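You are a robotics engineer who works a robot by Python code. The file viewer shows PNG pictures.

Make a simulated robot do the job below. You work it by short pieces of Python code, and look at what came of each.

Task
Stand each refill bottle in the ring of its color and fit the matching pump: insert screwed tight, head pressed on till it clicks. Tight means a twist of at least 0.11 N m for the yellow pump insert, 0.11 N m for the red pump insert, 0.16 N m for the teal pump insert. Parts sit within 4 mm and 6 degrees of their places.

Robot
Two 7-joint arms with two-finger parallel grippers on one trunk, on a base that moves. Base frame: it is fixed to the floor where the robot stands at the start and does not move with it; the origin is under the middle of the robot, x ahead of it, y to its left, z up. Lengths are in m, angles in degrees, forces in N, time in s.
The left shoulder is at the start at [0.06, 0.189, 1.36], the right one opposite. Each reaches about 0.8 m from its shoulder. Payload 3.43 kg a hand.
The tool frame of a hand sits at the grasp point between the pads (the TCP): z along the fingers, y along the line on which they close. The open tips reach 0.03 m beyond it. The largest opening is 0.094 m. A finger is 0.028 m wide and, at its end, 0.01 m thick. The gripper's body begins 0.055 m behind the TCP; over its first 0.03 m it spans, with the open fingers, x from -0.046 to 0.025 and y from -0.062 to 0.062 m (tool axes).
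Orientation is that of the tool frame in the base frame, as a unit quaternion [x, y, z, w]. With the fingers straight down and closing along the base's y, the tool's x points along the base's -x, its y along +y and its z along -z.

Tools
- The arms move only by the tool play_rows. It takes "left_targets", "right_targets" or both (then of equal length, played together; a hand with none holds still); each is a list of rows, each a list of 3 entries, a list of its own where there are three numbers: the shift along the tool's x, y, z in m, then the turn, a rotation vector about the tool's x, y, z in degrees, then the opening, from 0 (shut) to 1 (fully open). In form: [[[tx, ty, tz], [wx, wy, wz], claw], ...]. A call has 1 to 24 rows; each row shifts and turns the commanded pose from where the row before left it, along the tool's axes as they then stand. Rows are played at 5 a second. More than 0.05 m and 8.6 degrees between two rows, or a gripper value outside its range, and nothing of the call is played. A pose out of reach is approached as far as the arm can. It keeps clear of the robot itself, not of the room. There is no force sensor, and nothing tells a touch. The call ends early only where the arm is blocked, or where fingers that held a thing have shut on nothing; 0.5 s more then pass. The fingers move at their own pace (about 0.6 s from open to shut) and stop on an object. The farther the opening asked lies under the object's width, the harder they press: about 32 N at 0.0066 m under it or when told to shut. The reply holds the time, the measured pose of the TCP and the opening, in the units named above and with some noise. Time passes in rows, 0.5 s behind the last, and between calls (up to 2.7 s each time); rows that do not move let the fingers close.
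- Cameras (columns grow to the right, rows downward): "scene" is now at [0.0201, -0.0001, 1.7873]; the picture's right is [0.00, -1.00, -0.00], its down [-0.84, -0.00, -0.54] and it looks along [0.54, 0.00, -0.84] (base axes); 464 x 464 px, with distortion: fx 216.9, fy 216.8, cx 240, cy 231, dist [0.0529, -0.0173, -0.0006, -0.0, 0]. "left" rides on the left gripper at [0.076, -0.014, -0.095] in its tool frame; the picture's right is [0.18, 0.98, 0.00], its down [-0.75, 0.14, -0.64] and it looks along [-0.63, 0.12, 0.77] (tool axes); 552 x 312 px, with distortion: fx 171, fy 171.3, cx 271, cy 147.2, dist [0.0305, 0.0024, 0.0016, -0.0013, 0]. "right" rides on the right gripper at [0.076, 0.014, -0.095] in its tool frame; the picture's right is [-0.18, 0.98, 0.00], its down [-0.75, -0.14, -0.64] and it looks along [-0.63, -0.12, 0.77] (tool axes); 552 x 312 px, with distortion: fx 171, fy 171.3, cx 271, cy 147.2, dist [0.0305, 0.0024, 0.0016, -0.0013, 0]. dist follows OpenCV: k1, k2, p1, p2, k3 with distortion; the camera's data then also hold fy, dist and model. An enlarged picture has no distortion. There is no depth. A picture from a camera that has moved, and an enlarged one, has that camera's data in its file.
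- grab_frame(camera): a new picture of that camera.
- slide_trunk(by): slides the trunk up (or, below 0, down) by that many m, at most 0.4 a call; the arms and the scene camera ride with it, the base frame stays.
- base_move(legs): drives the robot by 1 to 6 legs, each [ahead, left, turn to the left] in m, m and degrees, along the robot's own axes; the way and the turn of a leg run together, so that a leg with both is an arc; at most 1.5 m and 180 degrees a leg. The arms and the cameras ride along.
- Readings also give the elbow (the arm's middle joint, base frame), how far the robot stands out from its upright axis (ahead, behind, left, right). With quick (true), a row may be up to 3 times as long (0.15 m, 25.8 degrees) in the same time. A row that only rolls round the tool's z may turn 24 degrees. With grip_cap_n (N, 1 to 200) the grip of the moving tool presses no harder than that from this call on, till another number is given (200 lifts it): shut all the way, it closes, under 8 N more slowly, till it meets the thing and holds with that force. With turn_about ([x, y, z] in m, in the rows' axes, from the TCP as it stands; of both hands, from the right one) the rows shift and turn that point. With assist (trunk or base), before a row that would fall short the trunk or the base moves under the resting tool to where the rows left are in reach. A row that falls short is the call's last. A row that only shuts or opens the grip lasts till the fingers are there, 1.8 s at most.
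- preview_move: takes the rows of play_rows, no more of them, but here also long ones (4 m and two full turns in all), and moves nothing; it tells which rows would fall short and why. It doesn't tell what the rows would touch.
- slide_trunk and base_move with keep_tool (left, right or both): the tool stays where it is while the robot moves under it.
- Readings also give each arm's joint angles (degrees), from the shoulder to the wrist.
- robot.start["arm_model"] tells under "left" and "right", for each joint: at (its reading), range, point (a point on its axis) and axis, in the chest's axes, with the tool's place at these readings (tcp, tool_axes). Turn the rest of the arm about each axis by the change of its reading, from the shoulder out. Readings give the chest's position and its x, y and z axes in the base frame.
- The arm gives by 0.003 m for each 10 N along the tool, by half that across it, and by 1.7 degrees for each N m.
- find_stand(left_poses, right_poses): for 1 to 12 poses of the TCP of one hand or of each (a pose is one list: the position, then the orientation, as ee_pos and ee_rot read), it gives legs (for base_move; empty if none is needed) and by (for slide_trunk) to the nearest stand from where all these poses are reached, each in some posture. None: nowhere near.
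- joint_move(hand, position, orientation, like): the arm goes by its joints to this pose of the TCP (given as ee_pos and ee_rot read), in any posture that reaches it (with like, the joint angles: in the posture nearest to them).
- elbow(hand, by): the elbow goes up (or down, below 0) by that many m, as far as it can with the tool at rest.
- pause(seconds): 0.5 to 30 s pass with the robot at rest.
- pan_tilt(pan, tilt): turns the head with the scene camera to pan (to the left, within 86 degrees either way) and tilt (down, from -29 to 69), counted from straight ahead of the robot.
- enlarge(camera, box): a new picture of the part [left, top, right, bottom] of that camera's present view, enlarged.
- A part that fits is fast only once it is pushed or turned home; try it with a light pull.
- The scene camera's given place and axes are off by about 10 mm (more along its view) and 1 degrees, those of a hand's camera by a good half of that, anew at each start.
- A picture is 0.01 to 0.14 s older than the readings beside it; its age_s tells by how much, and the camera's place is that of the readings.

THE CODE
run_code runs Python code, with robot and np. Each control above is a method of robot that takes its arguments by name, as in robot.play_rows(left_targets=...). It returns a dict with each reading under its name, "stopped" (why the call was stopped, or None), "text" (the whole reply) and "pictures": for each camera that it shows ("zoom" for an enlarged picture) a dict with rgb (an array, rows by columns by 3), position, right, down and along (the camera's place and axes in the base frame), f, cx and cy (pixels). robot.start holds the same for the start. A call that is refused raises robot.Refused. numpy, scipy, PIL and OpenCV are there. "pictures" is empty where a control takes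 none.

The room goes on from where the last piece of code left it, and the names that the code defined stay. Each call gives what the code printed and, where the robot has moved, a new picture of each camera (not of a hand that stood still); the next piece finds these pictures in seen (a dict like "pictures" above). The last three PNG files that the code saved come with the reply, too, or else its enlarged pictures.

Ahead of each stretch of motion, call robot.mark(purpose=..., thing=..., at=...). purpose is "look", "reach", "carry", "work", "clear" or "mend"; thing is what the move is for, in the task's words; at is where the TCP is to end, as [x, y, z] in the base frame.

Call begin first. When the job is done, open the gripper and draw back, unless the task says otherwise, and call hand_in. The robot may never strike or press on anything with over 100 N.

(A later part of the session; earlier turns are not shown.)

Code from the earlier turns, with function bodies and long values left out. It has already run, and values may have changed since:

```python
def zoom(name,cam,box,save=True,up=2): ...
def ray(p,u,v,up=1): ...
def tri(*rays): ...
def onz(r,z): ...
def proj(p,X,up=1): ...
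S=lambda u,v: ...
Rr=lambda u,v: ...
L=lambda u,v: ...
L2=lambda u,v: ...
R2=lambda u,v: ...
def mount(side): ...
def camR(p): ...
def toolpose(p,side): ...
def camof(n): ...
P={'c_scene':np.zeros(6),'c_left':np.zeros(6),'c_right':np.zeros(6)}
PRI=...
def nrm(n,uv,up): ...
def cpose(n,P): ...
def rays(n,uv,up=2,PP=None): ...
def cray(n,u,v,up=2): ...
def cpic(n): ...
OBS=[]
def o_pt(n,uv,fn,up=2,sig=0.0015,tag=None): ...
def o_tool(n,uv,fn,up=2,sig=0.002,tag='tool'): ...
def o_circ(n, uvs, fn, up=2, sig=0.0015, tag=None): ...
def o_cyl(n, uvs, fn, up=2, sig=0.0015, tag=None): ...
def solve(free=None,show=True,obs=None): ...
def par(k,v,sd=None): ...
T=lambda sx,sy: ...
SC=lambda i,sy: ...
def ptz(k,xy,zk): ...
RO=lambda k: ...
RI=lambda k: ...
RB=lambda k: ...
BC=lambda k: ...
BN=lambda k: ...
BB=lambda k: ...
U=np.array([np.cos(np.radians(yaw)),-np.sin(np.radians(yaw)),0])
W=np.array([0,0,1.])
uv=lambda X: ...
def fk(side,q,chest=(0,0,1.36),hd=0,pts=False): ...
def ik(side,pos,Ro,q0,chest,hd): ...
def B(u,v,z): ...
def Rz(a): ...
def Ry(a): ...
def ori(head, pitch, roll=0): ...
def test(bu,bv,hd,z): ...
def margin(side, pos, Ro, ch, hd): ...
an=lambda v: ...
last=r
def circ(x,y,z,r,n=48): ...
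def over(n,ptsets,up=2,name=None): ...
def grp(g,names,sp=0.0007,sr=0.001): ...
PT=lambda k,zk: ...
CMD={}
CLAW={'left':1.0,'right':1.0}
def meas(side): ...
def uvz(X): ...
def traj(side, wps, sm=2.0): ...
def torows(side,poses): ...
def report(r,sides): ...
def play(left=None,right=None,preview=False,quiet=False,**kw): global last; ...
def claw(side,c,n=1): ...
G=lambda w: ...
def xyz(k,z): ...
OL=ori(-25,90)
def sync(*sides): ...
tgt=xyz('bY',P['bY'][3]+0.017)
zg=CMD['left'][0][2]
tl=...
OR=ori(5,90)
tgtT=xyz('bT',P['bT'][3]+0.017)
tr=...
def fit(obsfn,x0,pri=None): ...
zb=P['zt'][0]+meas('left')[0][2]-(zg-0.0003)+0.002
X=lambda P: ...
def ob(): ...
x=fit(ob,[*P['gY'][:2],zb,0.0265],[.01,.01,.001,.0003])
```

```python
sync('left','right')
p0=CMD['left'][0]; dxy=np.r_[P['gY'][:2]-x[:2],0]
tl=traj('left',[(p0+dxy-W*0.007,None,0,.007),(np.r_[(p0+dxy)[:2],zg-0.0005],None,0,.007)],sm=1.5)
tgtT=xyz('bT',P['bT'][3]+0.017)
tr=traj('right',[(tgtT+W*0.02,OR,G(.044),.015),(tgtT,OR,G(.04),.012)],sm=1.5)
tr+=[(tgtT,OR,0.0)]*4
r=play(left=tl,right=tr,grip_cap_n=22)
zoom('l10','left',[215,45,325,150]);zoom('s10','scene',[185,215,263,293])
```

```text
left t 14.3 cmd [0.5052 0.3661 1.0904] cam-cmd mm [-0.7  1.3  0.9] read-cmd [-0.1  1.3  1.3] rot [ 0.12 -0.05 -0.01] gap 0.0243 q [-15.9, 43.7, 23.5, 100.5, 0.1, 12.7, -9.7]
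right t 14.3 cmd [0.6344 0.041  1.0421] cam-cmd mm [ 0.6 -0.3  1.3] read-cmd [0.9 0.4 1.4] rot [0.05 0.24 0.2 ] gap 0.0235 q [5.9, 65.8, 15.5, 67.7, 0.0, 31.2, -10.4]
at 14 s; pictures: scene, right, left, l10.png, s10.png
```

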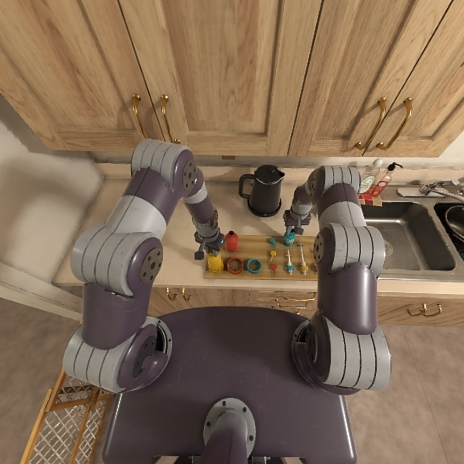

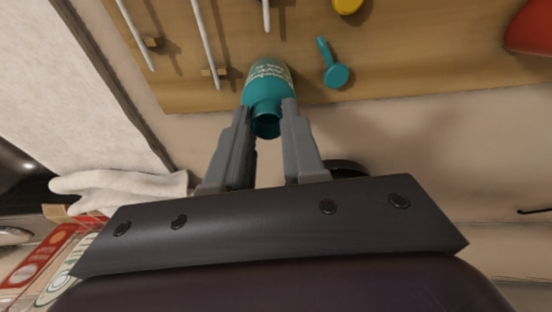

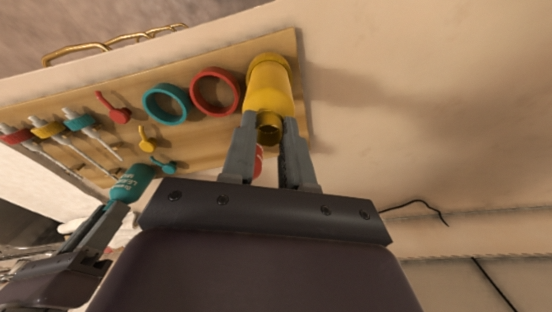

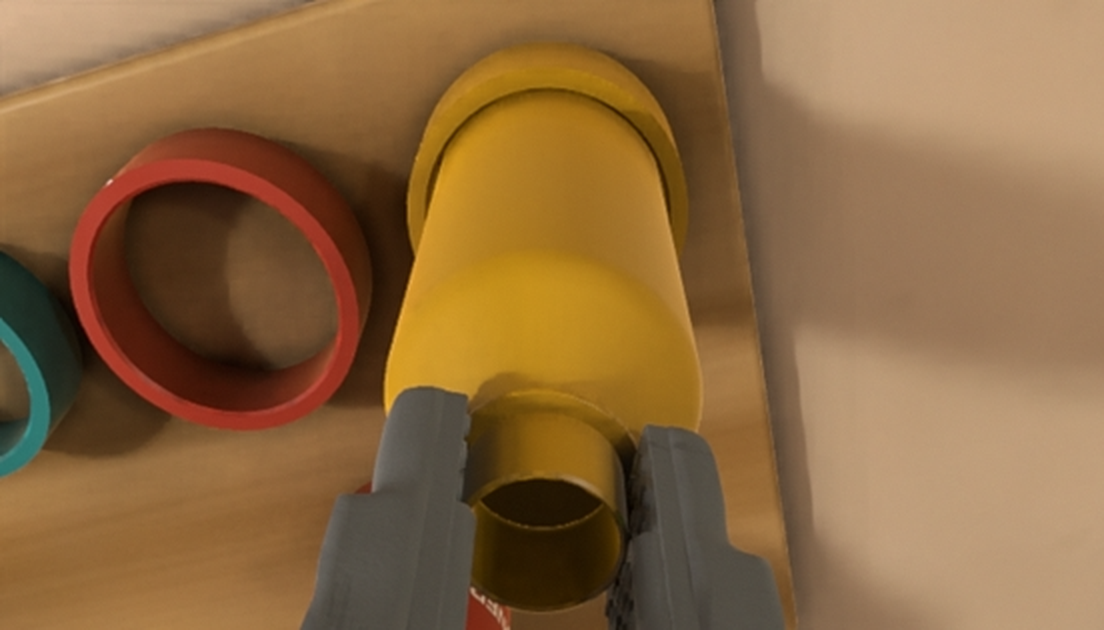

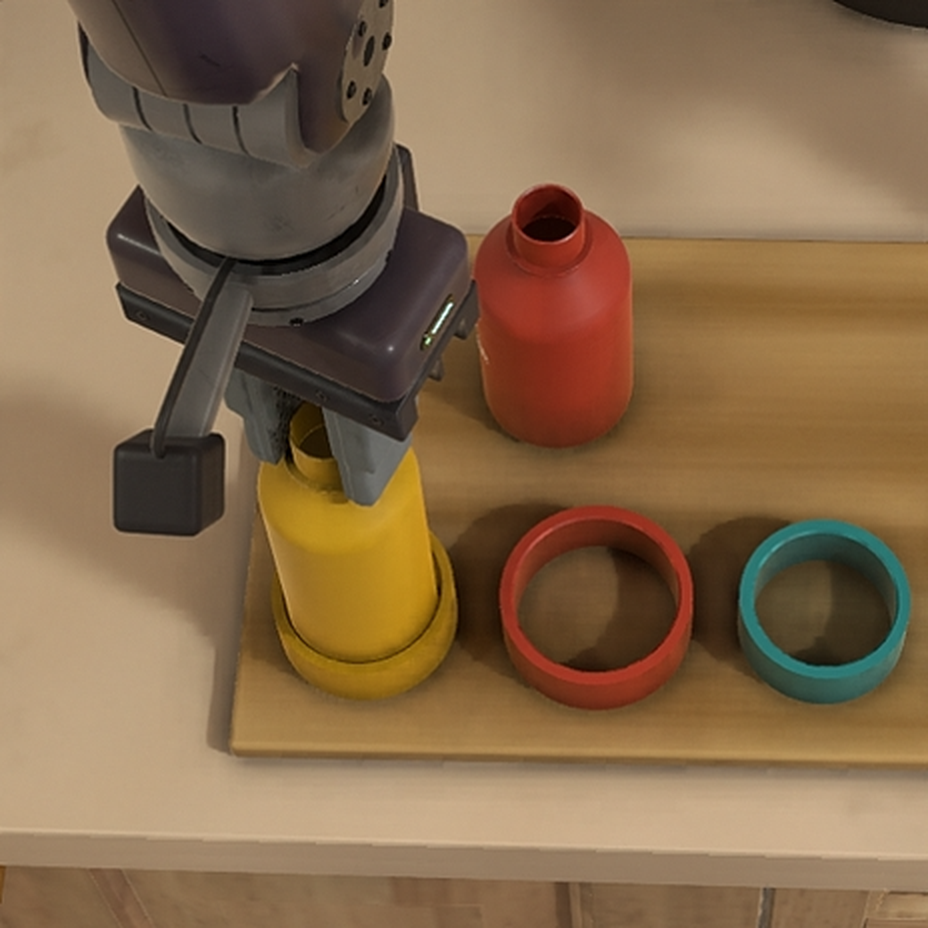

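```python
sync('left','right')
zgT=CMD['right'][0][2]
robot.mark(purpose='clear',thing='yellow refill bottle',at=(CMD['left'][0]+W*0.03).tolist())
play(left=claw('left',G(.046)),quiet=True)
tl=traj('left',[(CMD['left'][0]+W*0.035,None,None,.012),(B(.56,.37,1.128),None,None,.008)],sm=2.5)
tr=traj('right',[(CMD['right'][0]+W*0.048,None,0,.018),(xyz('gT',zgT+.048),ori(15,90),0,.024),(xyz('gT',zgT+.032),None,0,.01)],sm=2.5)
print(len(tl),len(tr)); play(left=tl,right=tr,preview=True)
robot.mark(purpose='carry',thing='teal refill bottle',at=xyz('gT',zgT).tolist())
r=play(left=tl,right=tr)
zoom('r11','right',[225,45,315,110]);zoom('l11','left',[110,30,290,150]);zoom('s11','scene',[215,215,293,293])
```

```text
13 16
every row is in reach
left t 19.1 cmd [0.56  0.37  1.128] cam-cmd mm [-0.6 -0.7 -2.2] read-cmd [-1.6  0.1 -2.6] rot [-0.12  0.17  0.05] gap 0.0467 q [-13.7, 45.1, 17.7, 92.7, 0.0, 24.9, -11.8]
right t 19.1 cmd [0.5046 0.1994 1.0754] cam-cmd mm [-0.2 -0.  -1.3] read-cmd [ 0.6  1.5 -0.5] rot [ 0.16 -0.1  -0.32] gap 0.0235 q [-17.9, 43.7, 29.2, 95.4, 0.5, 11.5, 3.2]
at 19 s; pictures: scene, right, left, r11.png, l11.png, s11.png
```

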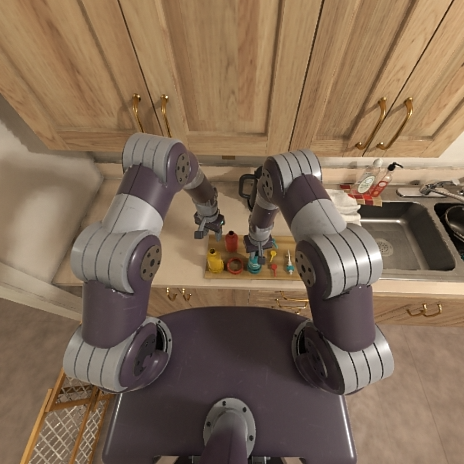

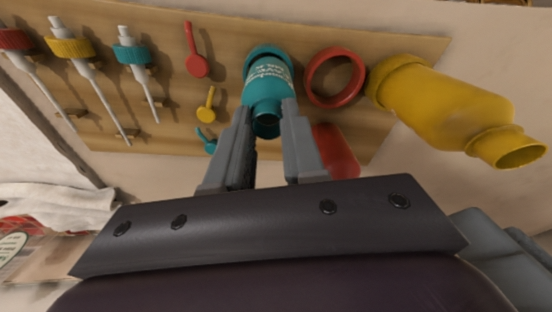

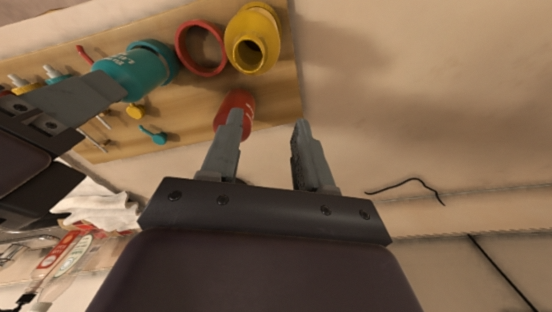

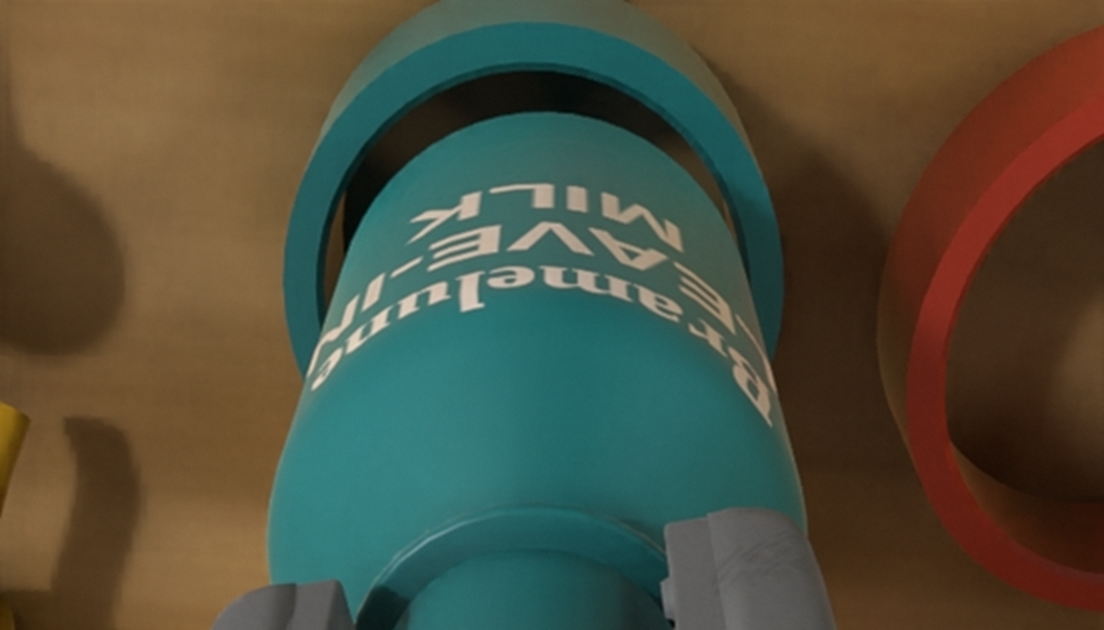

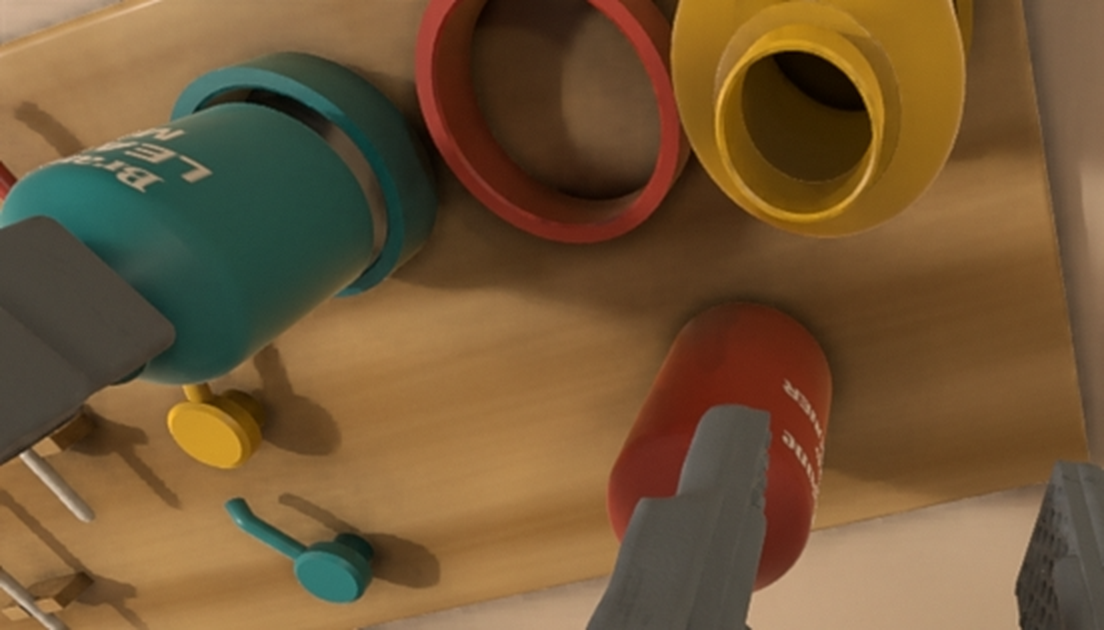

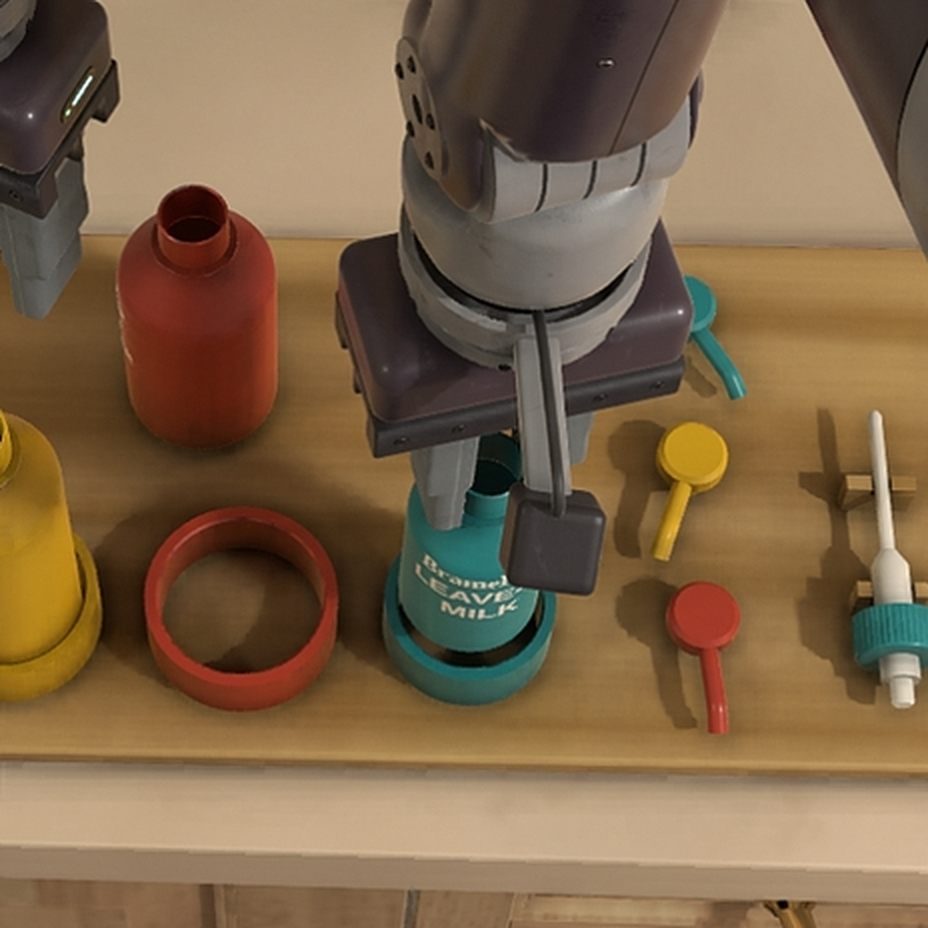

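```python
grp('e_l4',['l11'],.0005,.0008);grp('e_r4',['r11','r12','r13','r14'],.0005,.0008)
o_circ('r11',[(283,285),(784,275),(545,21)],RO('gT'),tag='gT');o_circ('r11',[(316,290),(752,275),(540,62)],RI('gT'),tag='gTi');o_circ('r11',[(906,385)],RO('gR'),tag='gR')
o_circ('l11',[(404,225),(235,67),(350,295)],RO('gT'),tag='gT');o_circ('l11',[(415,65),(583,244)],RO('gR'),tag='gR')
o_pt('l11',(207,437),PT('hY','zh'),tag='hY');o_pt('l11',(327,578),PT('hT','zh'),tag='hT')
o_pt('s11',(703,613),PT('hR','zh'),tag='hR');o_pt('s11',(693,451),PT('hY','zh'),tag='hY');o_pt('s11',(903,705),PT('stemT','zi'),tag='stemT');o_pt('s11',(875,413),PT('tubeT','zi'),tag='tubeT')
solve(show=['c_left','c_right','zt','zr','zi','zh','gY','gR','gT','e_l4','e_r4'])
zb=P['zt'][0]+meas('right')[0][2]-zgT+0.002
def ob():
    o_circ('r11',[(548,111),(420,150),(670,160),(360,222),(722,220)],X)
    o_circ('l11',[(374,235),(240,102),(320,141)],X)
x=fit(ob,[*P['gT'][:2],zb,0.0246],[.01,.01,.001,.0003]); print('offset',uv(x[:2]-P['gT'][:2]),'tcp-ring',uv(meas('right')[0][:2]-P['gT'][:2]))
zoom('r12','right',[95,10,235,130]);zoom('r13','right',[0,0,150,150]);zoom('r14','right',[440,90,552,185])
```

```text
c_left [ 0.002  -0.0035 -0.0104 -0.0099  0.0032  0.0011] +- [0.2 0.5 1.1 1.9 1.5 1.3]
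c_right [ 0.0008  0.0019  0.011  -0.0022  0.0123 -0.0057] +- [0.2 0.4 1.  1.9 1.5 1.3]
zt [0.9227] +- [1.2]
zi [0.939] +- [1.4]
zh [0.9429] +- [1.2]
zr [0.947] +- [1.1]
gT [0.541  0.0392 0.031  0.0264] +- [0.6 0.4 0.1 0.2]
gR [0.566  0.1182 0.0352 0.0301] +- [0.6 0.4 0.1 0.3]
gY [0.5916 0.1991 0.0331 0.0283] +- [0.6 0.5 0.2 0.2]
e_l4 [-0.0002  0.0001 -0.0001  0.0002  0.0001 -0.0001] +- [0.4 0.4 0.5 0.8 0.8 0.8]
e_r4 [ 0.0004  0.     -0.0001  0.     -0.0002  0.    ] +- [0.4 0.3 0.5 0.8 0.8 0.8]
rms 0.5010340873610454
_x [0.5423 0.0398 0.9558 0.0247] +- [0.3 0.2 0.8 0.2]
rms 0.5195449066001209
offset [0.001  0.0009] tcp-ring [-0.0001  0.    ]
at 19 s; pictures: r12.png, r13.png, r14.png
```

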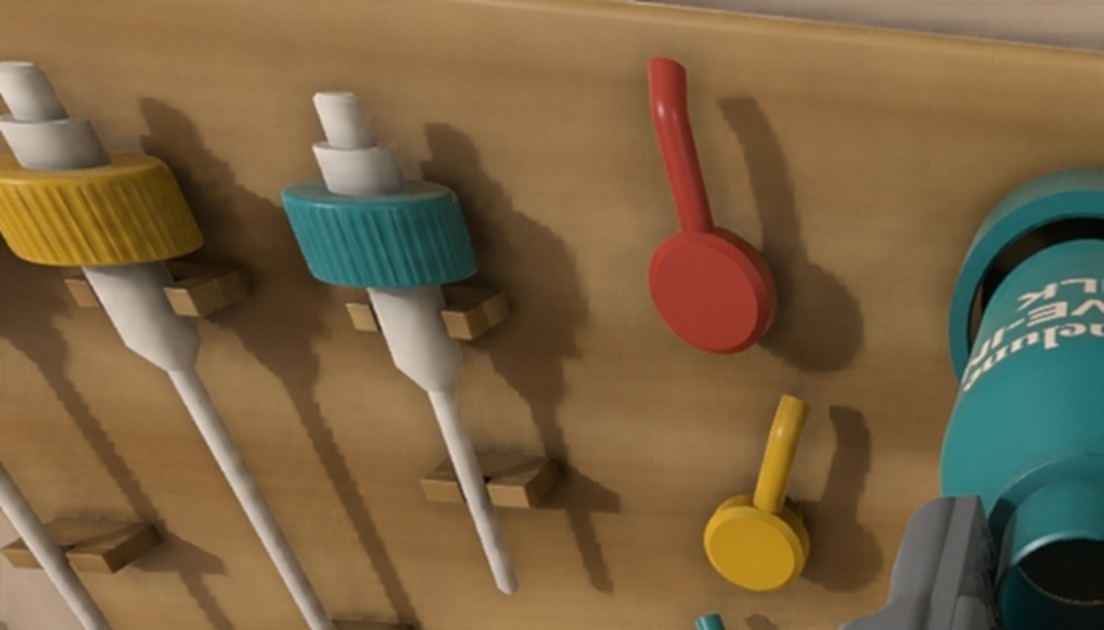

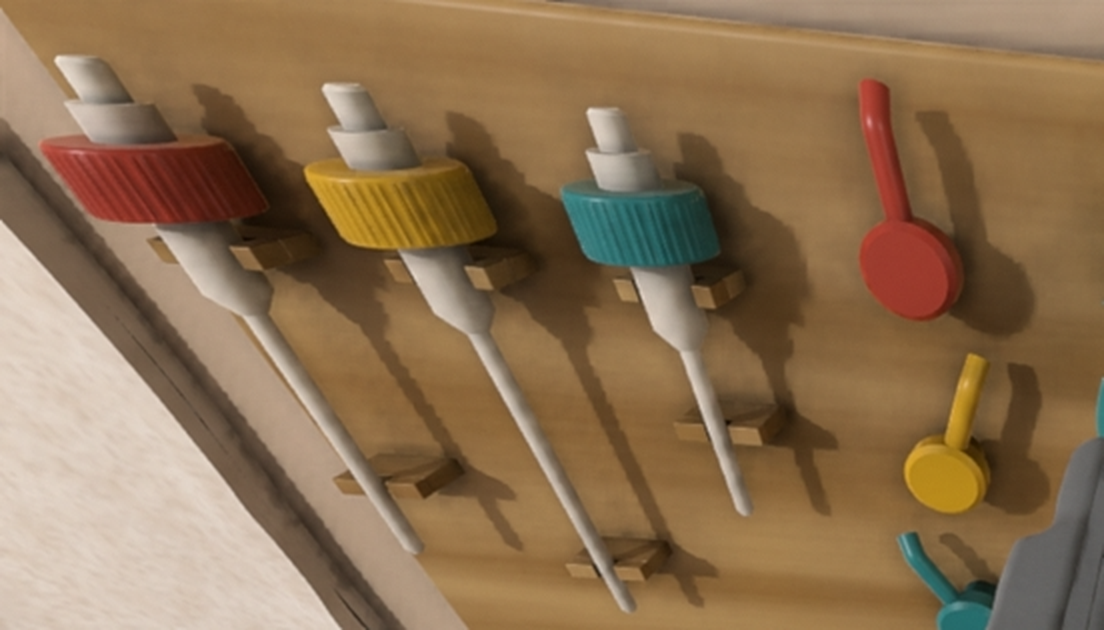

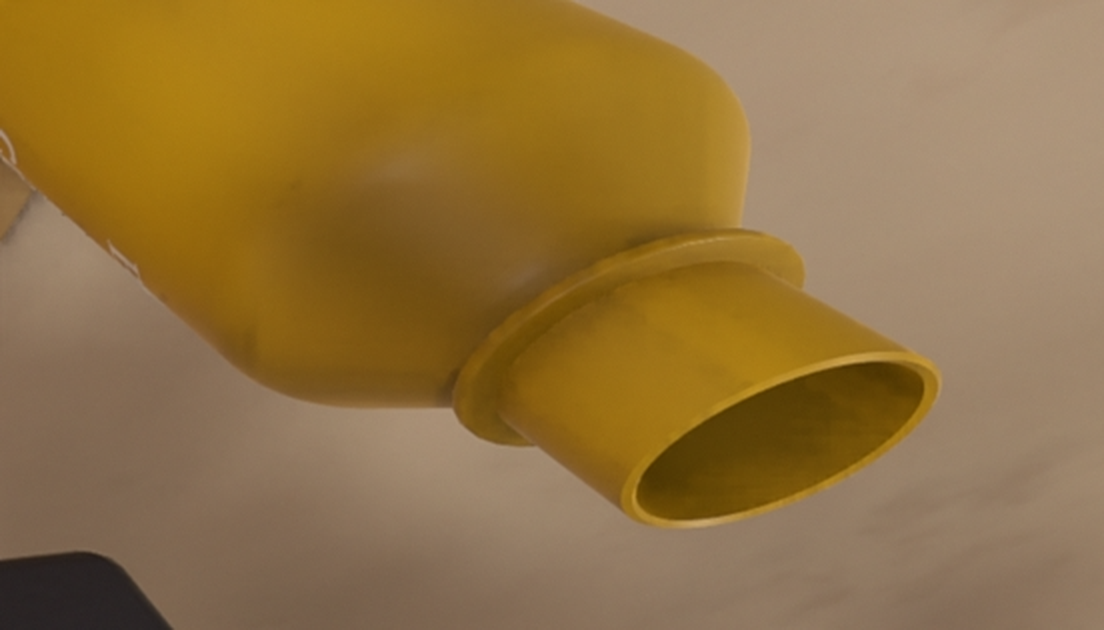

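```python
sync('right')
p0=CMD['right'][0]; dxy=np.r_[P['gT'][:2]-x[:2],0]
tr=traj('right',[(p0+dxy-W*0.004,None,0,.005),(np.r_[(p0+dxy)[:2],zgT-0.001],None,0,.007)],sm=1.5)
r=play(right=tr)
zoom('l15','left',[110,30,200,110])
for k,ob_ in {'stemR':[('r13',76,59)],'stemY':[('r13',341,86)],'stemT':[('r13',604,110),('r12',334,95)],'tubeR':[('r13',415,549)],'tubeY':[('r13',627,607)],'tubeT':[('r13',744,511),('r12',508,589)]}.items():
    for n,u,v in ob_: o_pt(n,(u,v),PT(k,'zi'),tag=k,sig=0.002)
o_pt('r12',(707,292),PT('hR','zh'),tag='hR');o_pt('r12',(750,549),PT('hY','zh'),tag='hY')
par('nY',P['gY'][:2]); NN=lambda c:(lambda P:(P['n'+c][0],P['n'+c][1],P['b'+c][3],P['b'+c][4]))
o_circ('r14',[(620,497),(942,382),(895,349),(685,529),(760,381),(820,492)],NN('Y'),tag='nY');o_circ('l11',[(715,115),(885,140),(785,41),(815,224)],NN('Y'),tag='nY')
solve(show=['c_left','c_right','zt','zr','zi','zh','nY','gY','bY','e_l4','e_r4'])
for k in ['stemR','stemY','stemT','tubeR','tubeY','tubeT','trNR','trNL','hR','hY','hT','gT','gR','gY','bR']: print(k,uv(P[k]))
zi=P['zi'][0]
print('collar T',uv(onz(cray('r12',340,203),zi+0.015)),uv(onz(cray('r12',370,287),zi+0.015)))
print('collar Y',uv(onz(cray('r13',362,176),zi+0.015)),uv(onz(cray('r13',398,249),zi+0.015)))
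print('collar R',uv(onz(cray('r13',100,146),zi+0.015)),uv(onz(cray('r13',150,223),zi+0.015)))
for zc in (0.905,0.91,0.915): print(zc,'counter edge',[uv(onz(cray(*a),zc)) for a in (('r3',400,2),('r3',965,80),('s11',460,857),('s11',900,866),('r5',50,7))])
```

```text
right t 20.7 cmd [0.5034 0.1984 1.0424] cam-cmd mm [0.7 0.2 0.8] read-cmd [-0.   0.5  1.5] rot [ 0.03 -0.03  0.12] gap 0.0235 q [-17.8, 48.6, 30.2, 91.9, 0.6, 9.0, 3.0]
c_left [ 0.002  -0.0034 -0.0104 -0.0094  0.0027  0.0013] +- [0.2 0.5 1.1 1.8 1.5 1.3]
c_right [ 0.0007  0.002   0.011  -0.0015  0.013  -0.0061] +- [0.2 0.4 1.  1.9 1.3 1.2]
zt [0.9228] +- [1.2]
zi [0.9389] +- [1.2]
zh [0.9429] +- [1.2]
zr [0.9471] +- [1.1]
gY [0.5915 0.1991 0.0331 0.0283] +- [0.6 0.5 0.2 0.2]
bY [0.59   0.0019 0.0268 1.0748 0.0125] +- [0.6 0.4 0.2 1.  0.1]
e_l4 [-0.0001 -0.     -0.0003  0.0002  0.0002 -0.0002] +- [0.4 0.4 0.5 0.8 0.8 0.8]
e_r4 [ 0.0004  0.0001 -0.0002  0.0002 -0.      0.0003] +- [0.3 0.3 0.4 0.7 0.8 0.8]
nY [0.5913 0.1997] +- [0.6 0.5]
rms 0.5387405887472906
  big r1 tubeT [2.6 0.7]
stemR [ 0.4704 -0.0743]
stemY [ 0.4712 -0.0152]
stemT [0.4707 0.0453]
tubeR [ 0.6122 -0.0777]
tubeY [ 0.6347 -0.0158]
tubeT [0.5868 0.0431]
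trNR [ 0.454  -0.1035]
trNL [0.4531 0.4121]
hR [0.5017 0.1144]
hY [0.5668 0.1138]
hT [0.6315 0.1139]
gT [0.5044 0.1994]
gR [0.5046 0.2822]
gY [0.5048 0.367 ]
bR [0.6028 0.3005]
collar T [0.4871 0.0489] [0.5029 0.0482]
collar Y [ 0.4872 -0.0077] [ 0.5037 -0.0093]
collar R [ 0.4858 -0.0646] [ 0.5024 -0.0666]
0.905 counter edge [array([ 0.4203, -0.0572]), array([0.4222, 0.0772]), array([0.4226, 0.202 ]), array([0.4222, 0.0445]), array([ 0.4208, -0.0684])]
0.91 counter edge [array([ 0.4181, -0.0573]), array([0.42 , 0.075]), array([0.4209, 0.2023]), array([0.4206, 0.0457]), array([ 0.4198, -0.0659])]
0.915 counter edge [array([ 0.416 , -0.0575]), array([0.4178, 0.0729]), array([0.4194, 0.2027]), array([0.4191, 0.0469]), array([ 0.4188, -0.0634])]
at 21 s; pictures: scene, right, l15.png
```

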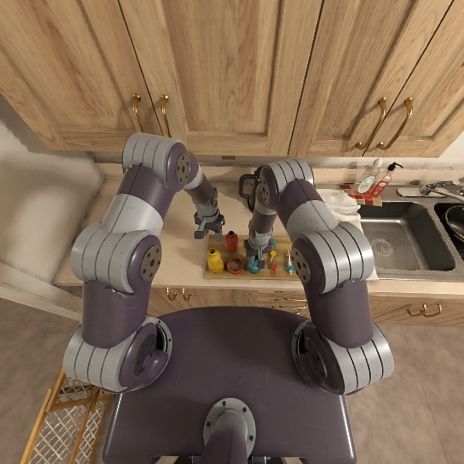

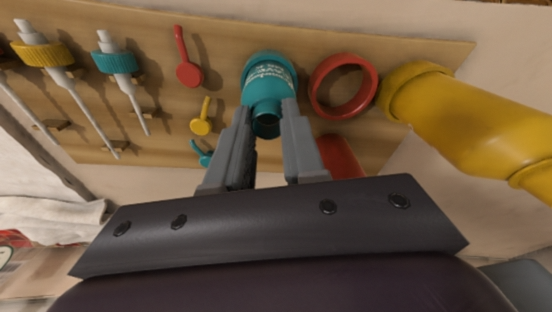

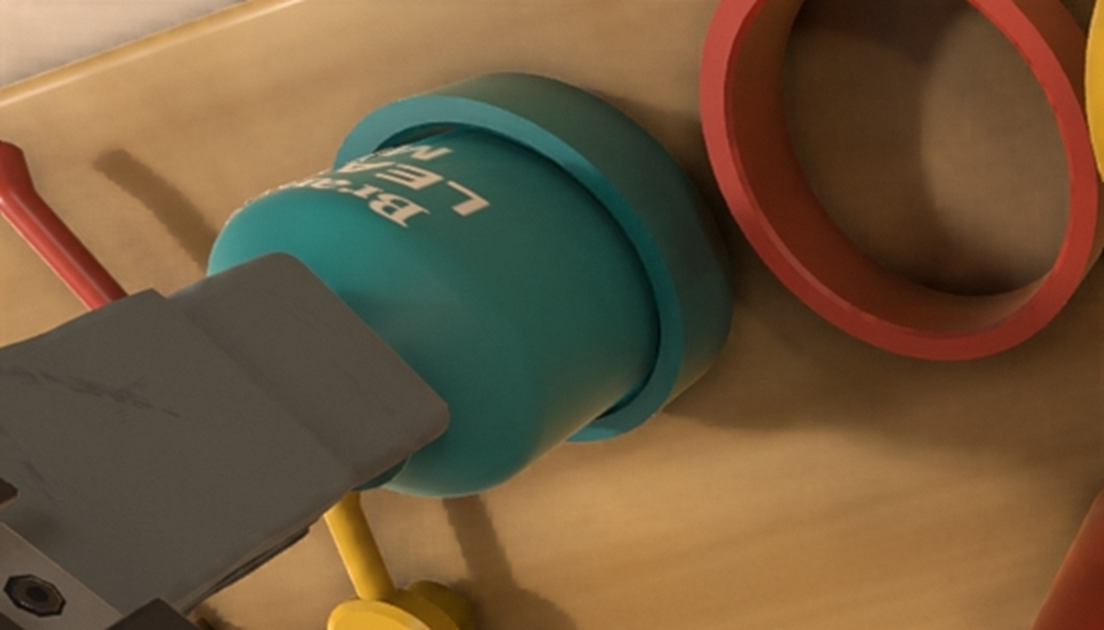

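```python
print('handle',[uvz(tri(cray('f0right',*a,up=3),cray('f0left',*b,up=3))[0]) for a,b in (((755,250),(447,120)),((932,273),(637,218)),((785,211),(470,92)))])
sync('left','right')
tr=traj('right',[(CMD['right'][0]+W*0.035,None,G(.046),.015),(B(.47,.11,1.075),ori(8,72),None,.035),(B(.44,.045,1.0),ori(0,35),G(.046),.035),(B(.445,.045,.945),ori(0,0),None,.03),(B(.472,.045,.941),ori(0,0),None,.03)])
play(right=tr,preview=True)
tl=traj('left',[(B(.42,.29,1.1),ori(-10,60),G(.046),.04),(B(.42,.2,.99),ori(0,10),None,.04),(B(.49,.2,.975),ori(0,10),None,.03)])
play(left=tl,preview=True)
```

```text
handle [array([ 0.4408, -0.0962,  0.7905]), array([0.4426, 0.0632, 0.7877]), array([ 0.4017, -0.0728,  0.8099])]
every row is in reach
left hand would fall short: row 6, 7, 8, 9, 10, 11, 12 (row 6: the arm would meet the other arm; short by 0.012 m and 4.0 degrees; the last pose is in reach with the trunk moved by -0.7 m; with assist the robot looks for a place from which the rows are in reach)
at 21 s; pictures: scene
```

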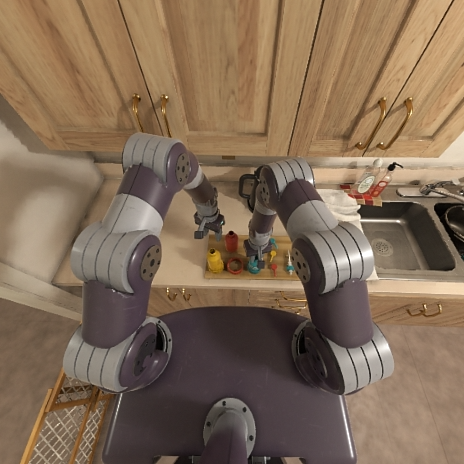

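```python
robot.mark(purpose='clear',thing='teal refill bottle',at=(CMD['right'][0]+W*0.035).tolist())
play(right=claw('right',G(.046)),quiet=True)
tr=traj('right',[(CMD['right'][0]+W*0.04,None,G(.046),.016),(B(.47,.11,1.075),ori(8,72),None,.035),(B(.44,.045,1.0),ori(0,35),G(.046),.035)])
tgtR=xyz('bR',P['bR'][3]+0.017)
tl=claw('left',CLAW['left'],4)+traj('left',[(tgtR+W*0.05,OL,None,.02),(tgtR+W*0.03,None,None,.015)])
print(len(tl),len(tr)); play(left=tl,right=tr,preview=True)
robot.mark(purpose='reach',thing='red refill bottle',at=tgtR.tolist())
r=play(left=tl,right=tr)
zoom('l16','left',[215,45,325,140]);zoom('r16','right',[170,150,350,230]);zoom('s16','scene',[250,225,328,303])
```

```text
12 12
every row is in reach
left t 24.5 cmd [0.6028 0.3005 1.0962] cam-cmd mm [-0.3  0.4 -1.8] read-cmd [ 0.1  0.1 -1. ] rot [-0.19 -0.21  0.17] gap 0.0467 q [-20.5, 63.6, 2.4, 82.4, 0.4, 31.3, -5.3]
right t 24.5 cmd [0.44  0.045 1.   ] cam-cmd mm [ 0.1 -2.   1.3] read-cmd [ 0.6 -3.1  1. ] rot [-0.31 -0.01 -0.05] gap 0.0455 q [21.1, 44.5, 93.3, 65.3, -16.9, -77.1, -8.4]
at 24 s; pictures: scene, right, left, l16.png, r16.png, s16.png
```

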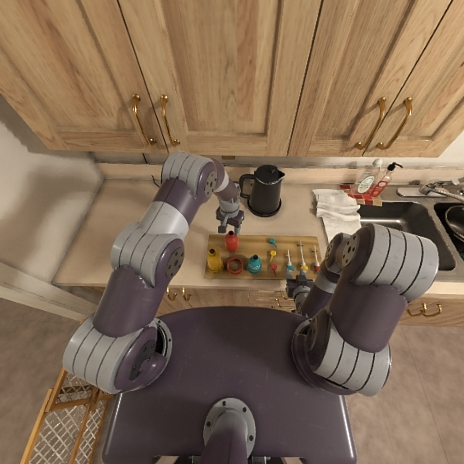

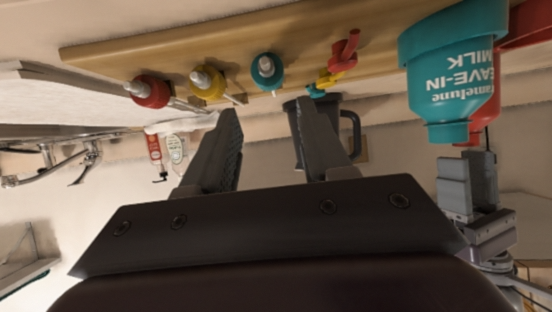

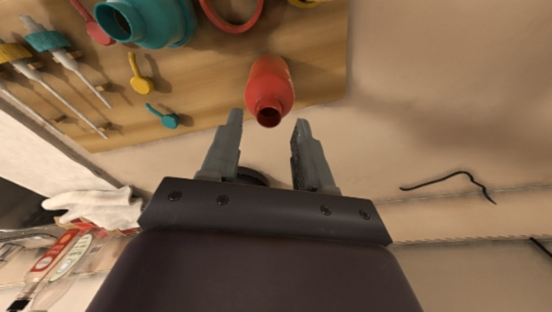

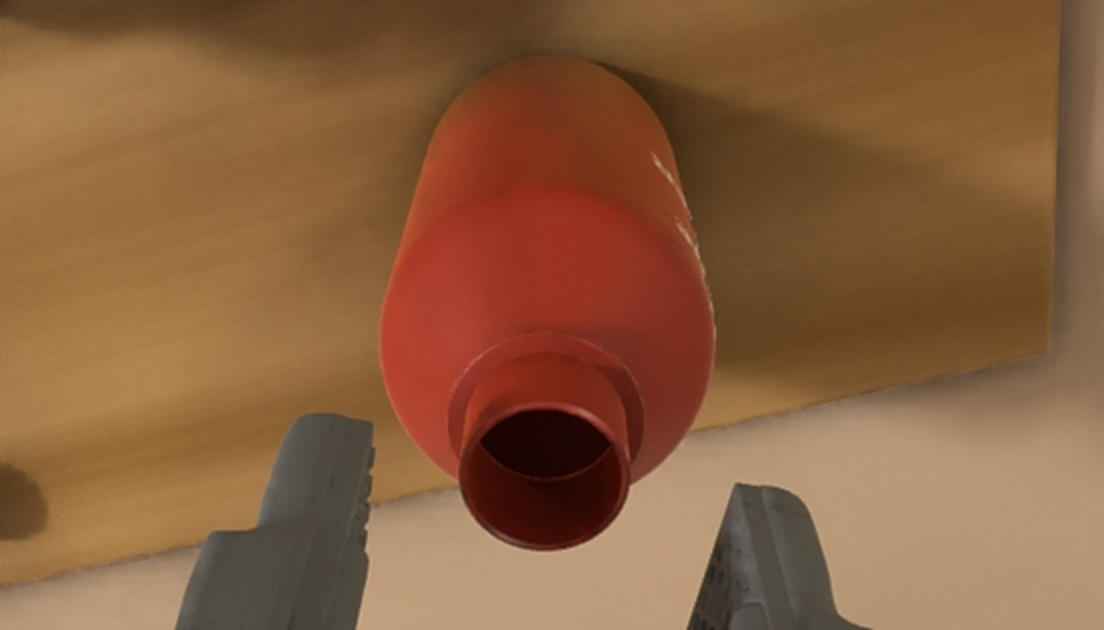

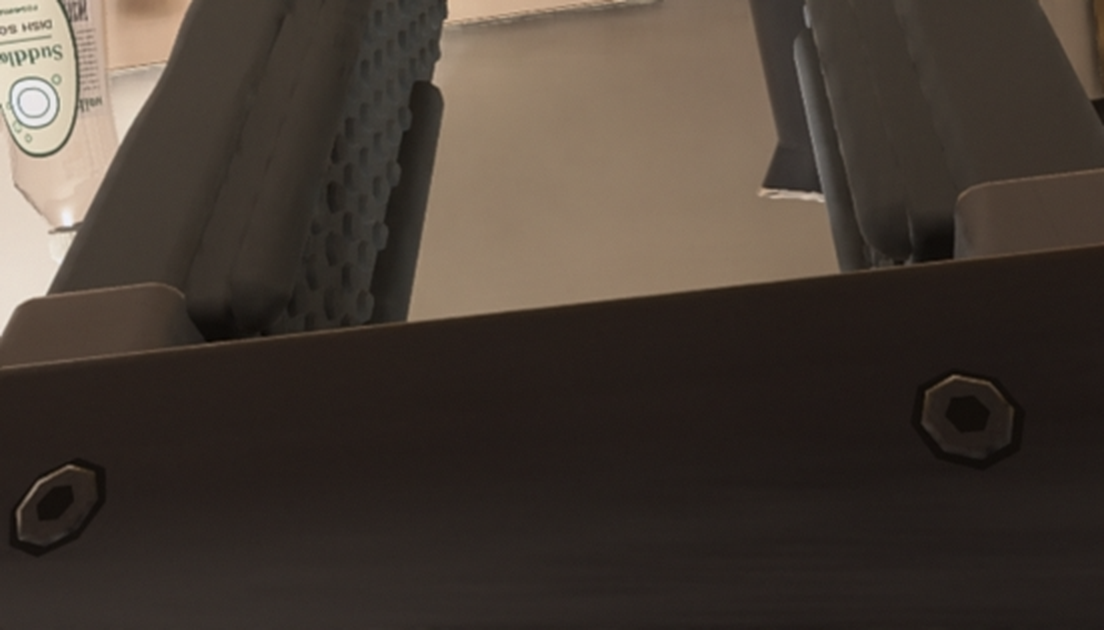

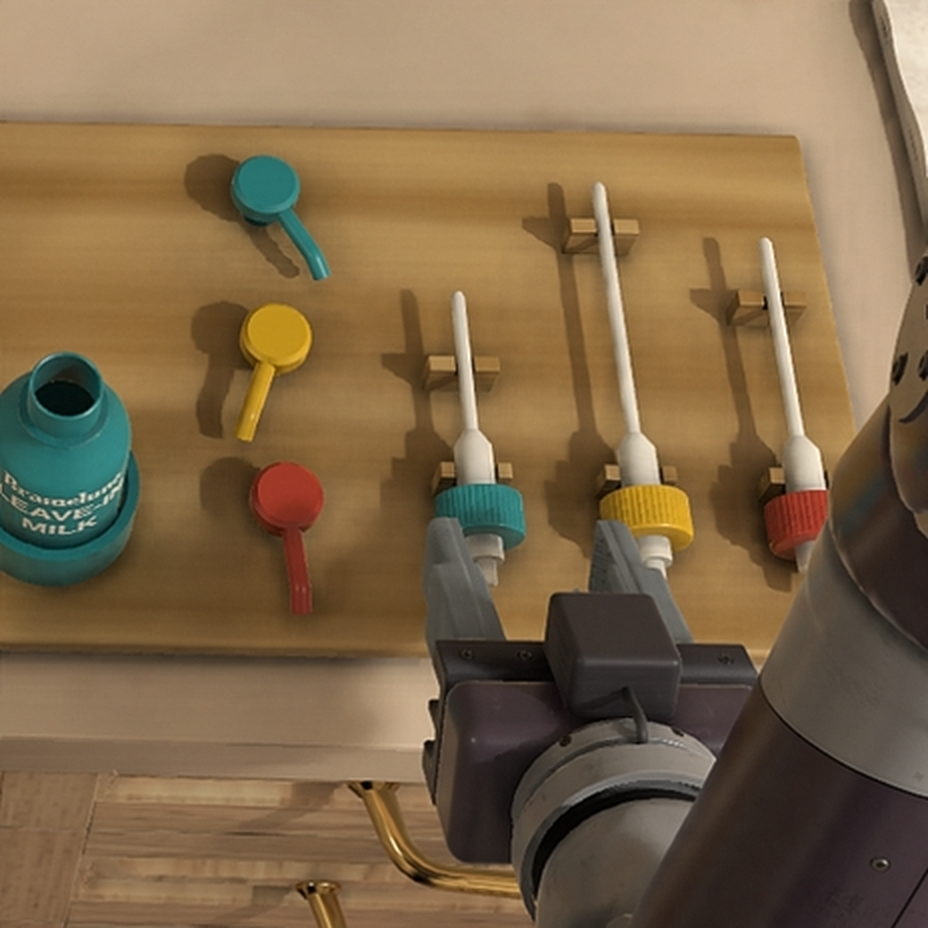

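```python
zoom('r17','right',[240,20,370,105]);zoom('r18','right',[115,55,245,120]);zoom('r19','right',[395,60,525,160])
```

```text
at 24 s; pictures: r17.png, r18.png, r19.png
```

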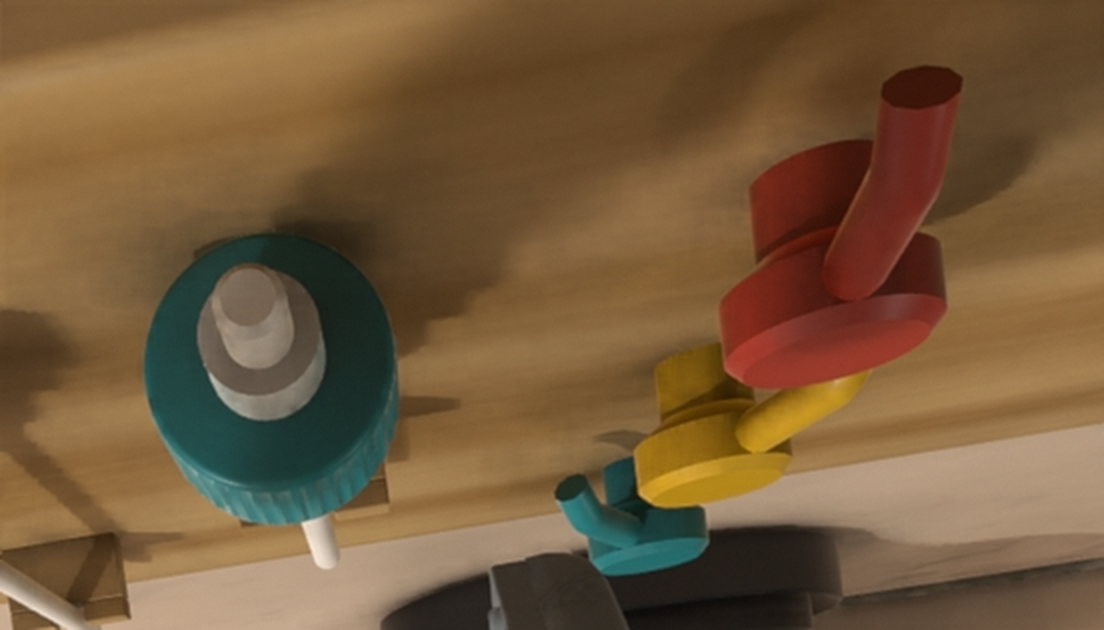

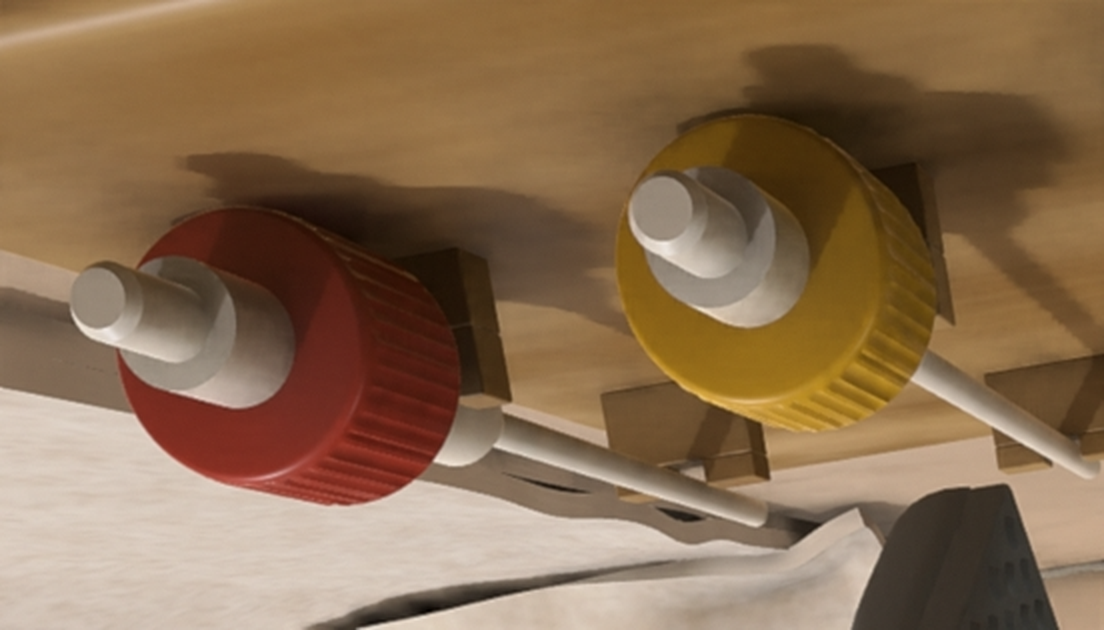

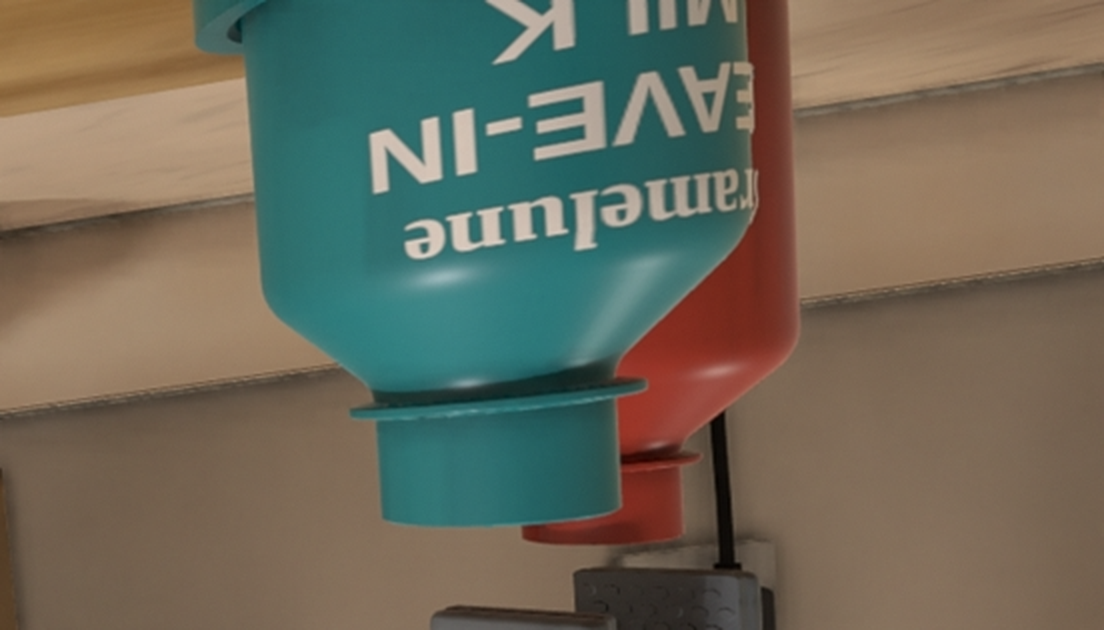

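```python
grp('e_l5',['l16'],.0005,.0008);grp('e_r5',['r17','r18','r19'],.0005,.0008)
o_circ('l16',[(458,478),(631,477),(545,402),(546,551)],BN('bR'),tag='bRn');o_pt('l16',(1051,352),PT('trFL','zt'),sig=.003)
for k,ob_ in {'stemR':[('r18',99,299)],'stemY':[('r18',662,207)],'stemT':[('r17',246,295)],'tubeR':[('r18',760,514),('s16',766,241)],'tubeY':[('r18',1092,469),('s16',599,186)],'tubeT':[('r17',327,555),('s16',459,295)]}.items():
    for n,u,v in ob_: o_pt(n,(u,v),PT(k,'zi'),tag=k,sig=0.0015 if k[0]=='s' else 0.003)
for k,p_ in {'hR':(836,353),'hY':(716,487),'hT':(650,558)}.items(): o_pt('r17',p_,PT(k,'zh'),tag=k,sig=.002)
par('nT',P['gT'][:2]); o_circ('r19',[(480,527),(385,520),(619,511)],NN('T'),tag='nT');o_cyl('r19',[(378,440),(382,510),(617,420),(621,500)],lambda P:(P['nT'][0],P['nT'][1],P['bT'][4]),tag='nT')
o_circ('s16',[(29,385),(104,384),(66,351),(66,418)],NN('T'),tag='nT');o_circ('r19',[(600,545)],BN('bR'),tag='bRn')
solve(show=['c_left','c_right','zt','zr','zi','zh','nT','gT','bT','bR','e_l5','e_r5'])
for k in ['stemR','stemY','stemT','tubeR','tubeY','tubeT','hR','hY','hT','gT','nT','gR','gY','bR']: print(k,uv(P[k]))
def onaxis(r_,p0,d):
    o,dd=r_; A=np.c_[d,-dd]; s=np.linalg.lstsq(A,o-p0,rcond=None)[0]; return round(s[0],4),round(float(np.linalg.norm(p0+s[0]*d-o-s[1]*dd)),4)
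def zat(r_,xy,rad):
    o,d=r_; w=o[:2]-xy; a=d[:2]@d[:2]; b=w@d[:2]; c=w@w-rad*rad; t=(-b-np.sqrt(max(b*b-a*c,0)))/a; return round(o[2]+t*d[2],4)
sR=xyz('stemR',P['zi'][0])
print('boss top',onaxis(cray('r18',174,324),sR,U),'collar top',onaxis(cray('r18',238,344),sR,U))
print('head: bottom',zat(cray('r17',820,147),P['hR'],.008),'disc lower',zat(cray('r17',800,250),P['hR'],.0125),'disc upper',zat(cray('r17',815,310),P['hR'],.0125))
print('head radii',onaxis(cray('r17',721,330),xyz('hR',0),W),onaxis(cray('r17',945,280),xyz('hR',0),W),onaxis(cray('r17',752,220),xyz('hR',0),W))
print('teal shoulder',onaxis(cray('r19',262,285),xyz('nT',0),W),'flange',onaxis(cray('r19',351,415),xyz('nT',0),W))
for c,a,b in (('T',('r17',327,555),('r12',508,589)),('Y',('r18',1092,469),('r13',627,607)),('R',('r18',760,514),('r13',415,549))): print(c,uvz(tri(cray(*a),cray(*b))[0]))
```

```text
c_left [ 0.002  -0.0031 -0.0114 -0.0089  0.0033  0.0008] +- [0.2 0.4 0.8 1.8 1.4 1.3]
c_right [ 0.0006  0.0024  0.0101 -0.      0.0139 -0.0072] +- [0.2 0.4 0.7 1.7 1.2 1.1]
zt [0.9237] +- [0.8]
zi [0.9391] +- [0.6]
zh [0.9445] +- [0.7]
zr [0.9481] +- [0.7]
gT [0.5405 0.0398 0.031  0.0264] +- [0.5 0.4 0.1 0.2]
bT [ 0.6173 -0.1501  0.0249  1.0261  0.0123] +- [0.5 0.4 0.2 0.7 0.1]
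bR [0.6645 0.107  0.0288 1.0504 0.0124] +- [0.5 0.4 0.2 0.8 0.1]
e_l5 [-0.     -0.0005 -0.     -0.0002  0.     -0.0001] +- [0.4 0.4 0.5 0.8 0.8 0.8]
e_r5 [-0.0002 -0.0003 -0.0002 -0.0001  0.0007 -0.0004] +- [0.4 0.4 0.5 0.8 1.  0.8]
nT [0.5414 0.0396] +- [1.  0.6]
rms 0.6159594430994411
  big r1 tubeT [2.7 0.8]
  big r17 stemT [-1.1 -4.2]
  big r18 tubeR [1.7 3.6]
  big r17 tubeT [1.9 2.5]
stemR [ 0.4703 -0.0742]
stemY [ 0.4713 -0.0151]
stemT [0.4704 0.045 ]
tubeR [ 0.6126 -0.0771]
tubeY [ 0.6348 -0.0155]
tubeT [0.5868 0.0435]
hR [0.5011 0.1148]
hY [0.566  0.1144]
hT [0.6306 0.1143]
gT [0.5038 0.1997]
nT [0.5047 0.1998]
gR [0.504  0.2825]
gY [0.5041 0.3673]
bR [0.602  0.3009]
boss top (np.float64(0.0086), 0.0001) collar top (np.float64(0.017), 0.0001)
head: bottom 0.9238 disc lower 0.9361 disc upper 0.9432
head radii (np.float64(0.9389), 0.0132) (np.float64(0.9403), 0.0125) (np.float64(0.9266), 0.0082)
teal shoulder (np.float64(0.9873), 0.0249) flange (np.float64(1.0094), 0.0153)
T [0.5853 0.0446 0.9418]
Y [ 0.6332 -0.0145  0.9406]
R [ 0.6094 -0.0744  0.9435]
at 24 s; pictures: none, as the robot has not moved
```

```python
# give every insert end its own height
for c in 'RYT':
    for e in ('stem','tube'): par('z'+e+c,[P['zi'][0]])
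def wrap(f,k):
    def g(P):
        Q=dict(P); Q['zi']=P['z'+k]; return f(Q)
    return g
for i,(n,t,f) in enumerate(OBS):
    if t and t[:4] in('stem','tube'): OBS[i]=(n,t,wrap(f,t))
solve(show=['c_left','c_right','zt','zr','zh','nT','gT','bT','bR','bY','e_l5','e_r5'])
for c in 'TRY':
    a=xyz('stem'+c,P['zstem'+c][0]);b=xyz('tube'+c,P['ztube'+c][0]);d=uvz(b-a);print(c,uvz(a),uvz(b),'len',np.linalg.norm(d).round(4),'head',np.degrees(d[1]/d[0]).round(2),'up',np.degrees(d[2]/d[0]).round(2))
for k in ['hR','hY','hT','gT','nT','gR','gY','nY','bR']: print(k,uv(P[k]))
```

```text
c_left [ 0.0021 -0.0034 -0.0116 -0.011   0.0029  0.0005] +- [0.2 0.4 0.8 1.8 1.4 1.3]
c_right [ 0.0005  0.002   0.0099 -0.0037  0.0142 -0.0068] +- [0.2 0.4 0.7 1.7 1.2 1.1]
zt [0.9244] +- [0.8]
zh [0.945] +- [0.7]
zr [0.9486] +- [0.7]
gT [0.5407 0.0397 0.031  0.0263] +- [0.5 0.4 0.1 0.2]
bY [0.5897 0.0024 0.0268 1.0761 0.0126] +- [0.5 0.4 0.2 0.7 0.1]
bT [ 0.6174 -0.1501  0.0248  1.0266  0.0123] +- [0.5 0.4 0.2 0.7 0.1]
bR [0.6644 0.1069 0.0287 1.0509 0.0124] +- [0.5 0.4 0.2 0.8 0.1]
e_l5 [ 0.0001 -0.0007  0.0001 -0.0002 -0.     -0.0001] +- [0.4 0.4 0.5 0.8 0.8 0.8]
e_r5 [-0.0002 -0.0004 -0.0003 -0.0002  0.0003 -0.0003] +- [0.4 0.4 0.5 0.8 0.8 0.8]
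nT [0.5414 0.0398] +- [1.  0.6]
rms 0.48282624807737645
T [0.4713 0.0448 0.9378] [0.585  0.0446 0.9429] len 0.1138 head -0.1 up 2.57
R [ 0.4711 -0.0748  0.9384] [ 0.6094 -0.0748  0.9441] len 0.1384 head 0.0 up 2.36
Y [ 0.4715 -0.0151  0.9394] [ 0.6343 -0.015   0.941 ] len 0.1628 head 0.04 up 0.56
hR [0.5013 0.1149]
hY [0.5662 0.1144]
hT [0.631  0.1143]
gT [0.504  0.1997]
nT [0.5047 0.2   ]
gR [0.5041 0.2824]
gY [0.5043 0.3672]
nY [0.5038 0.3676]
bR [0.602  0.3009]
at 24 s; pictures: none, as the robot has not moved
```

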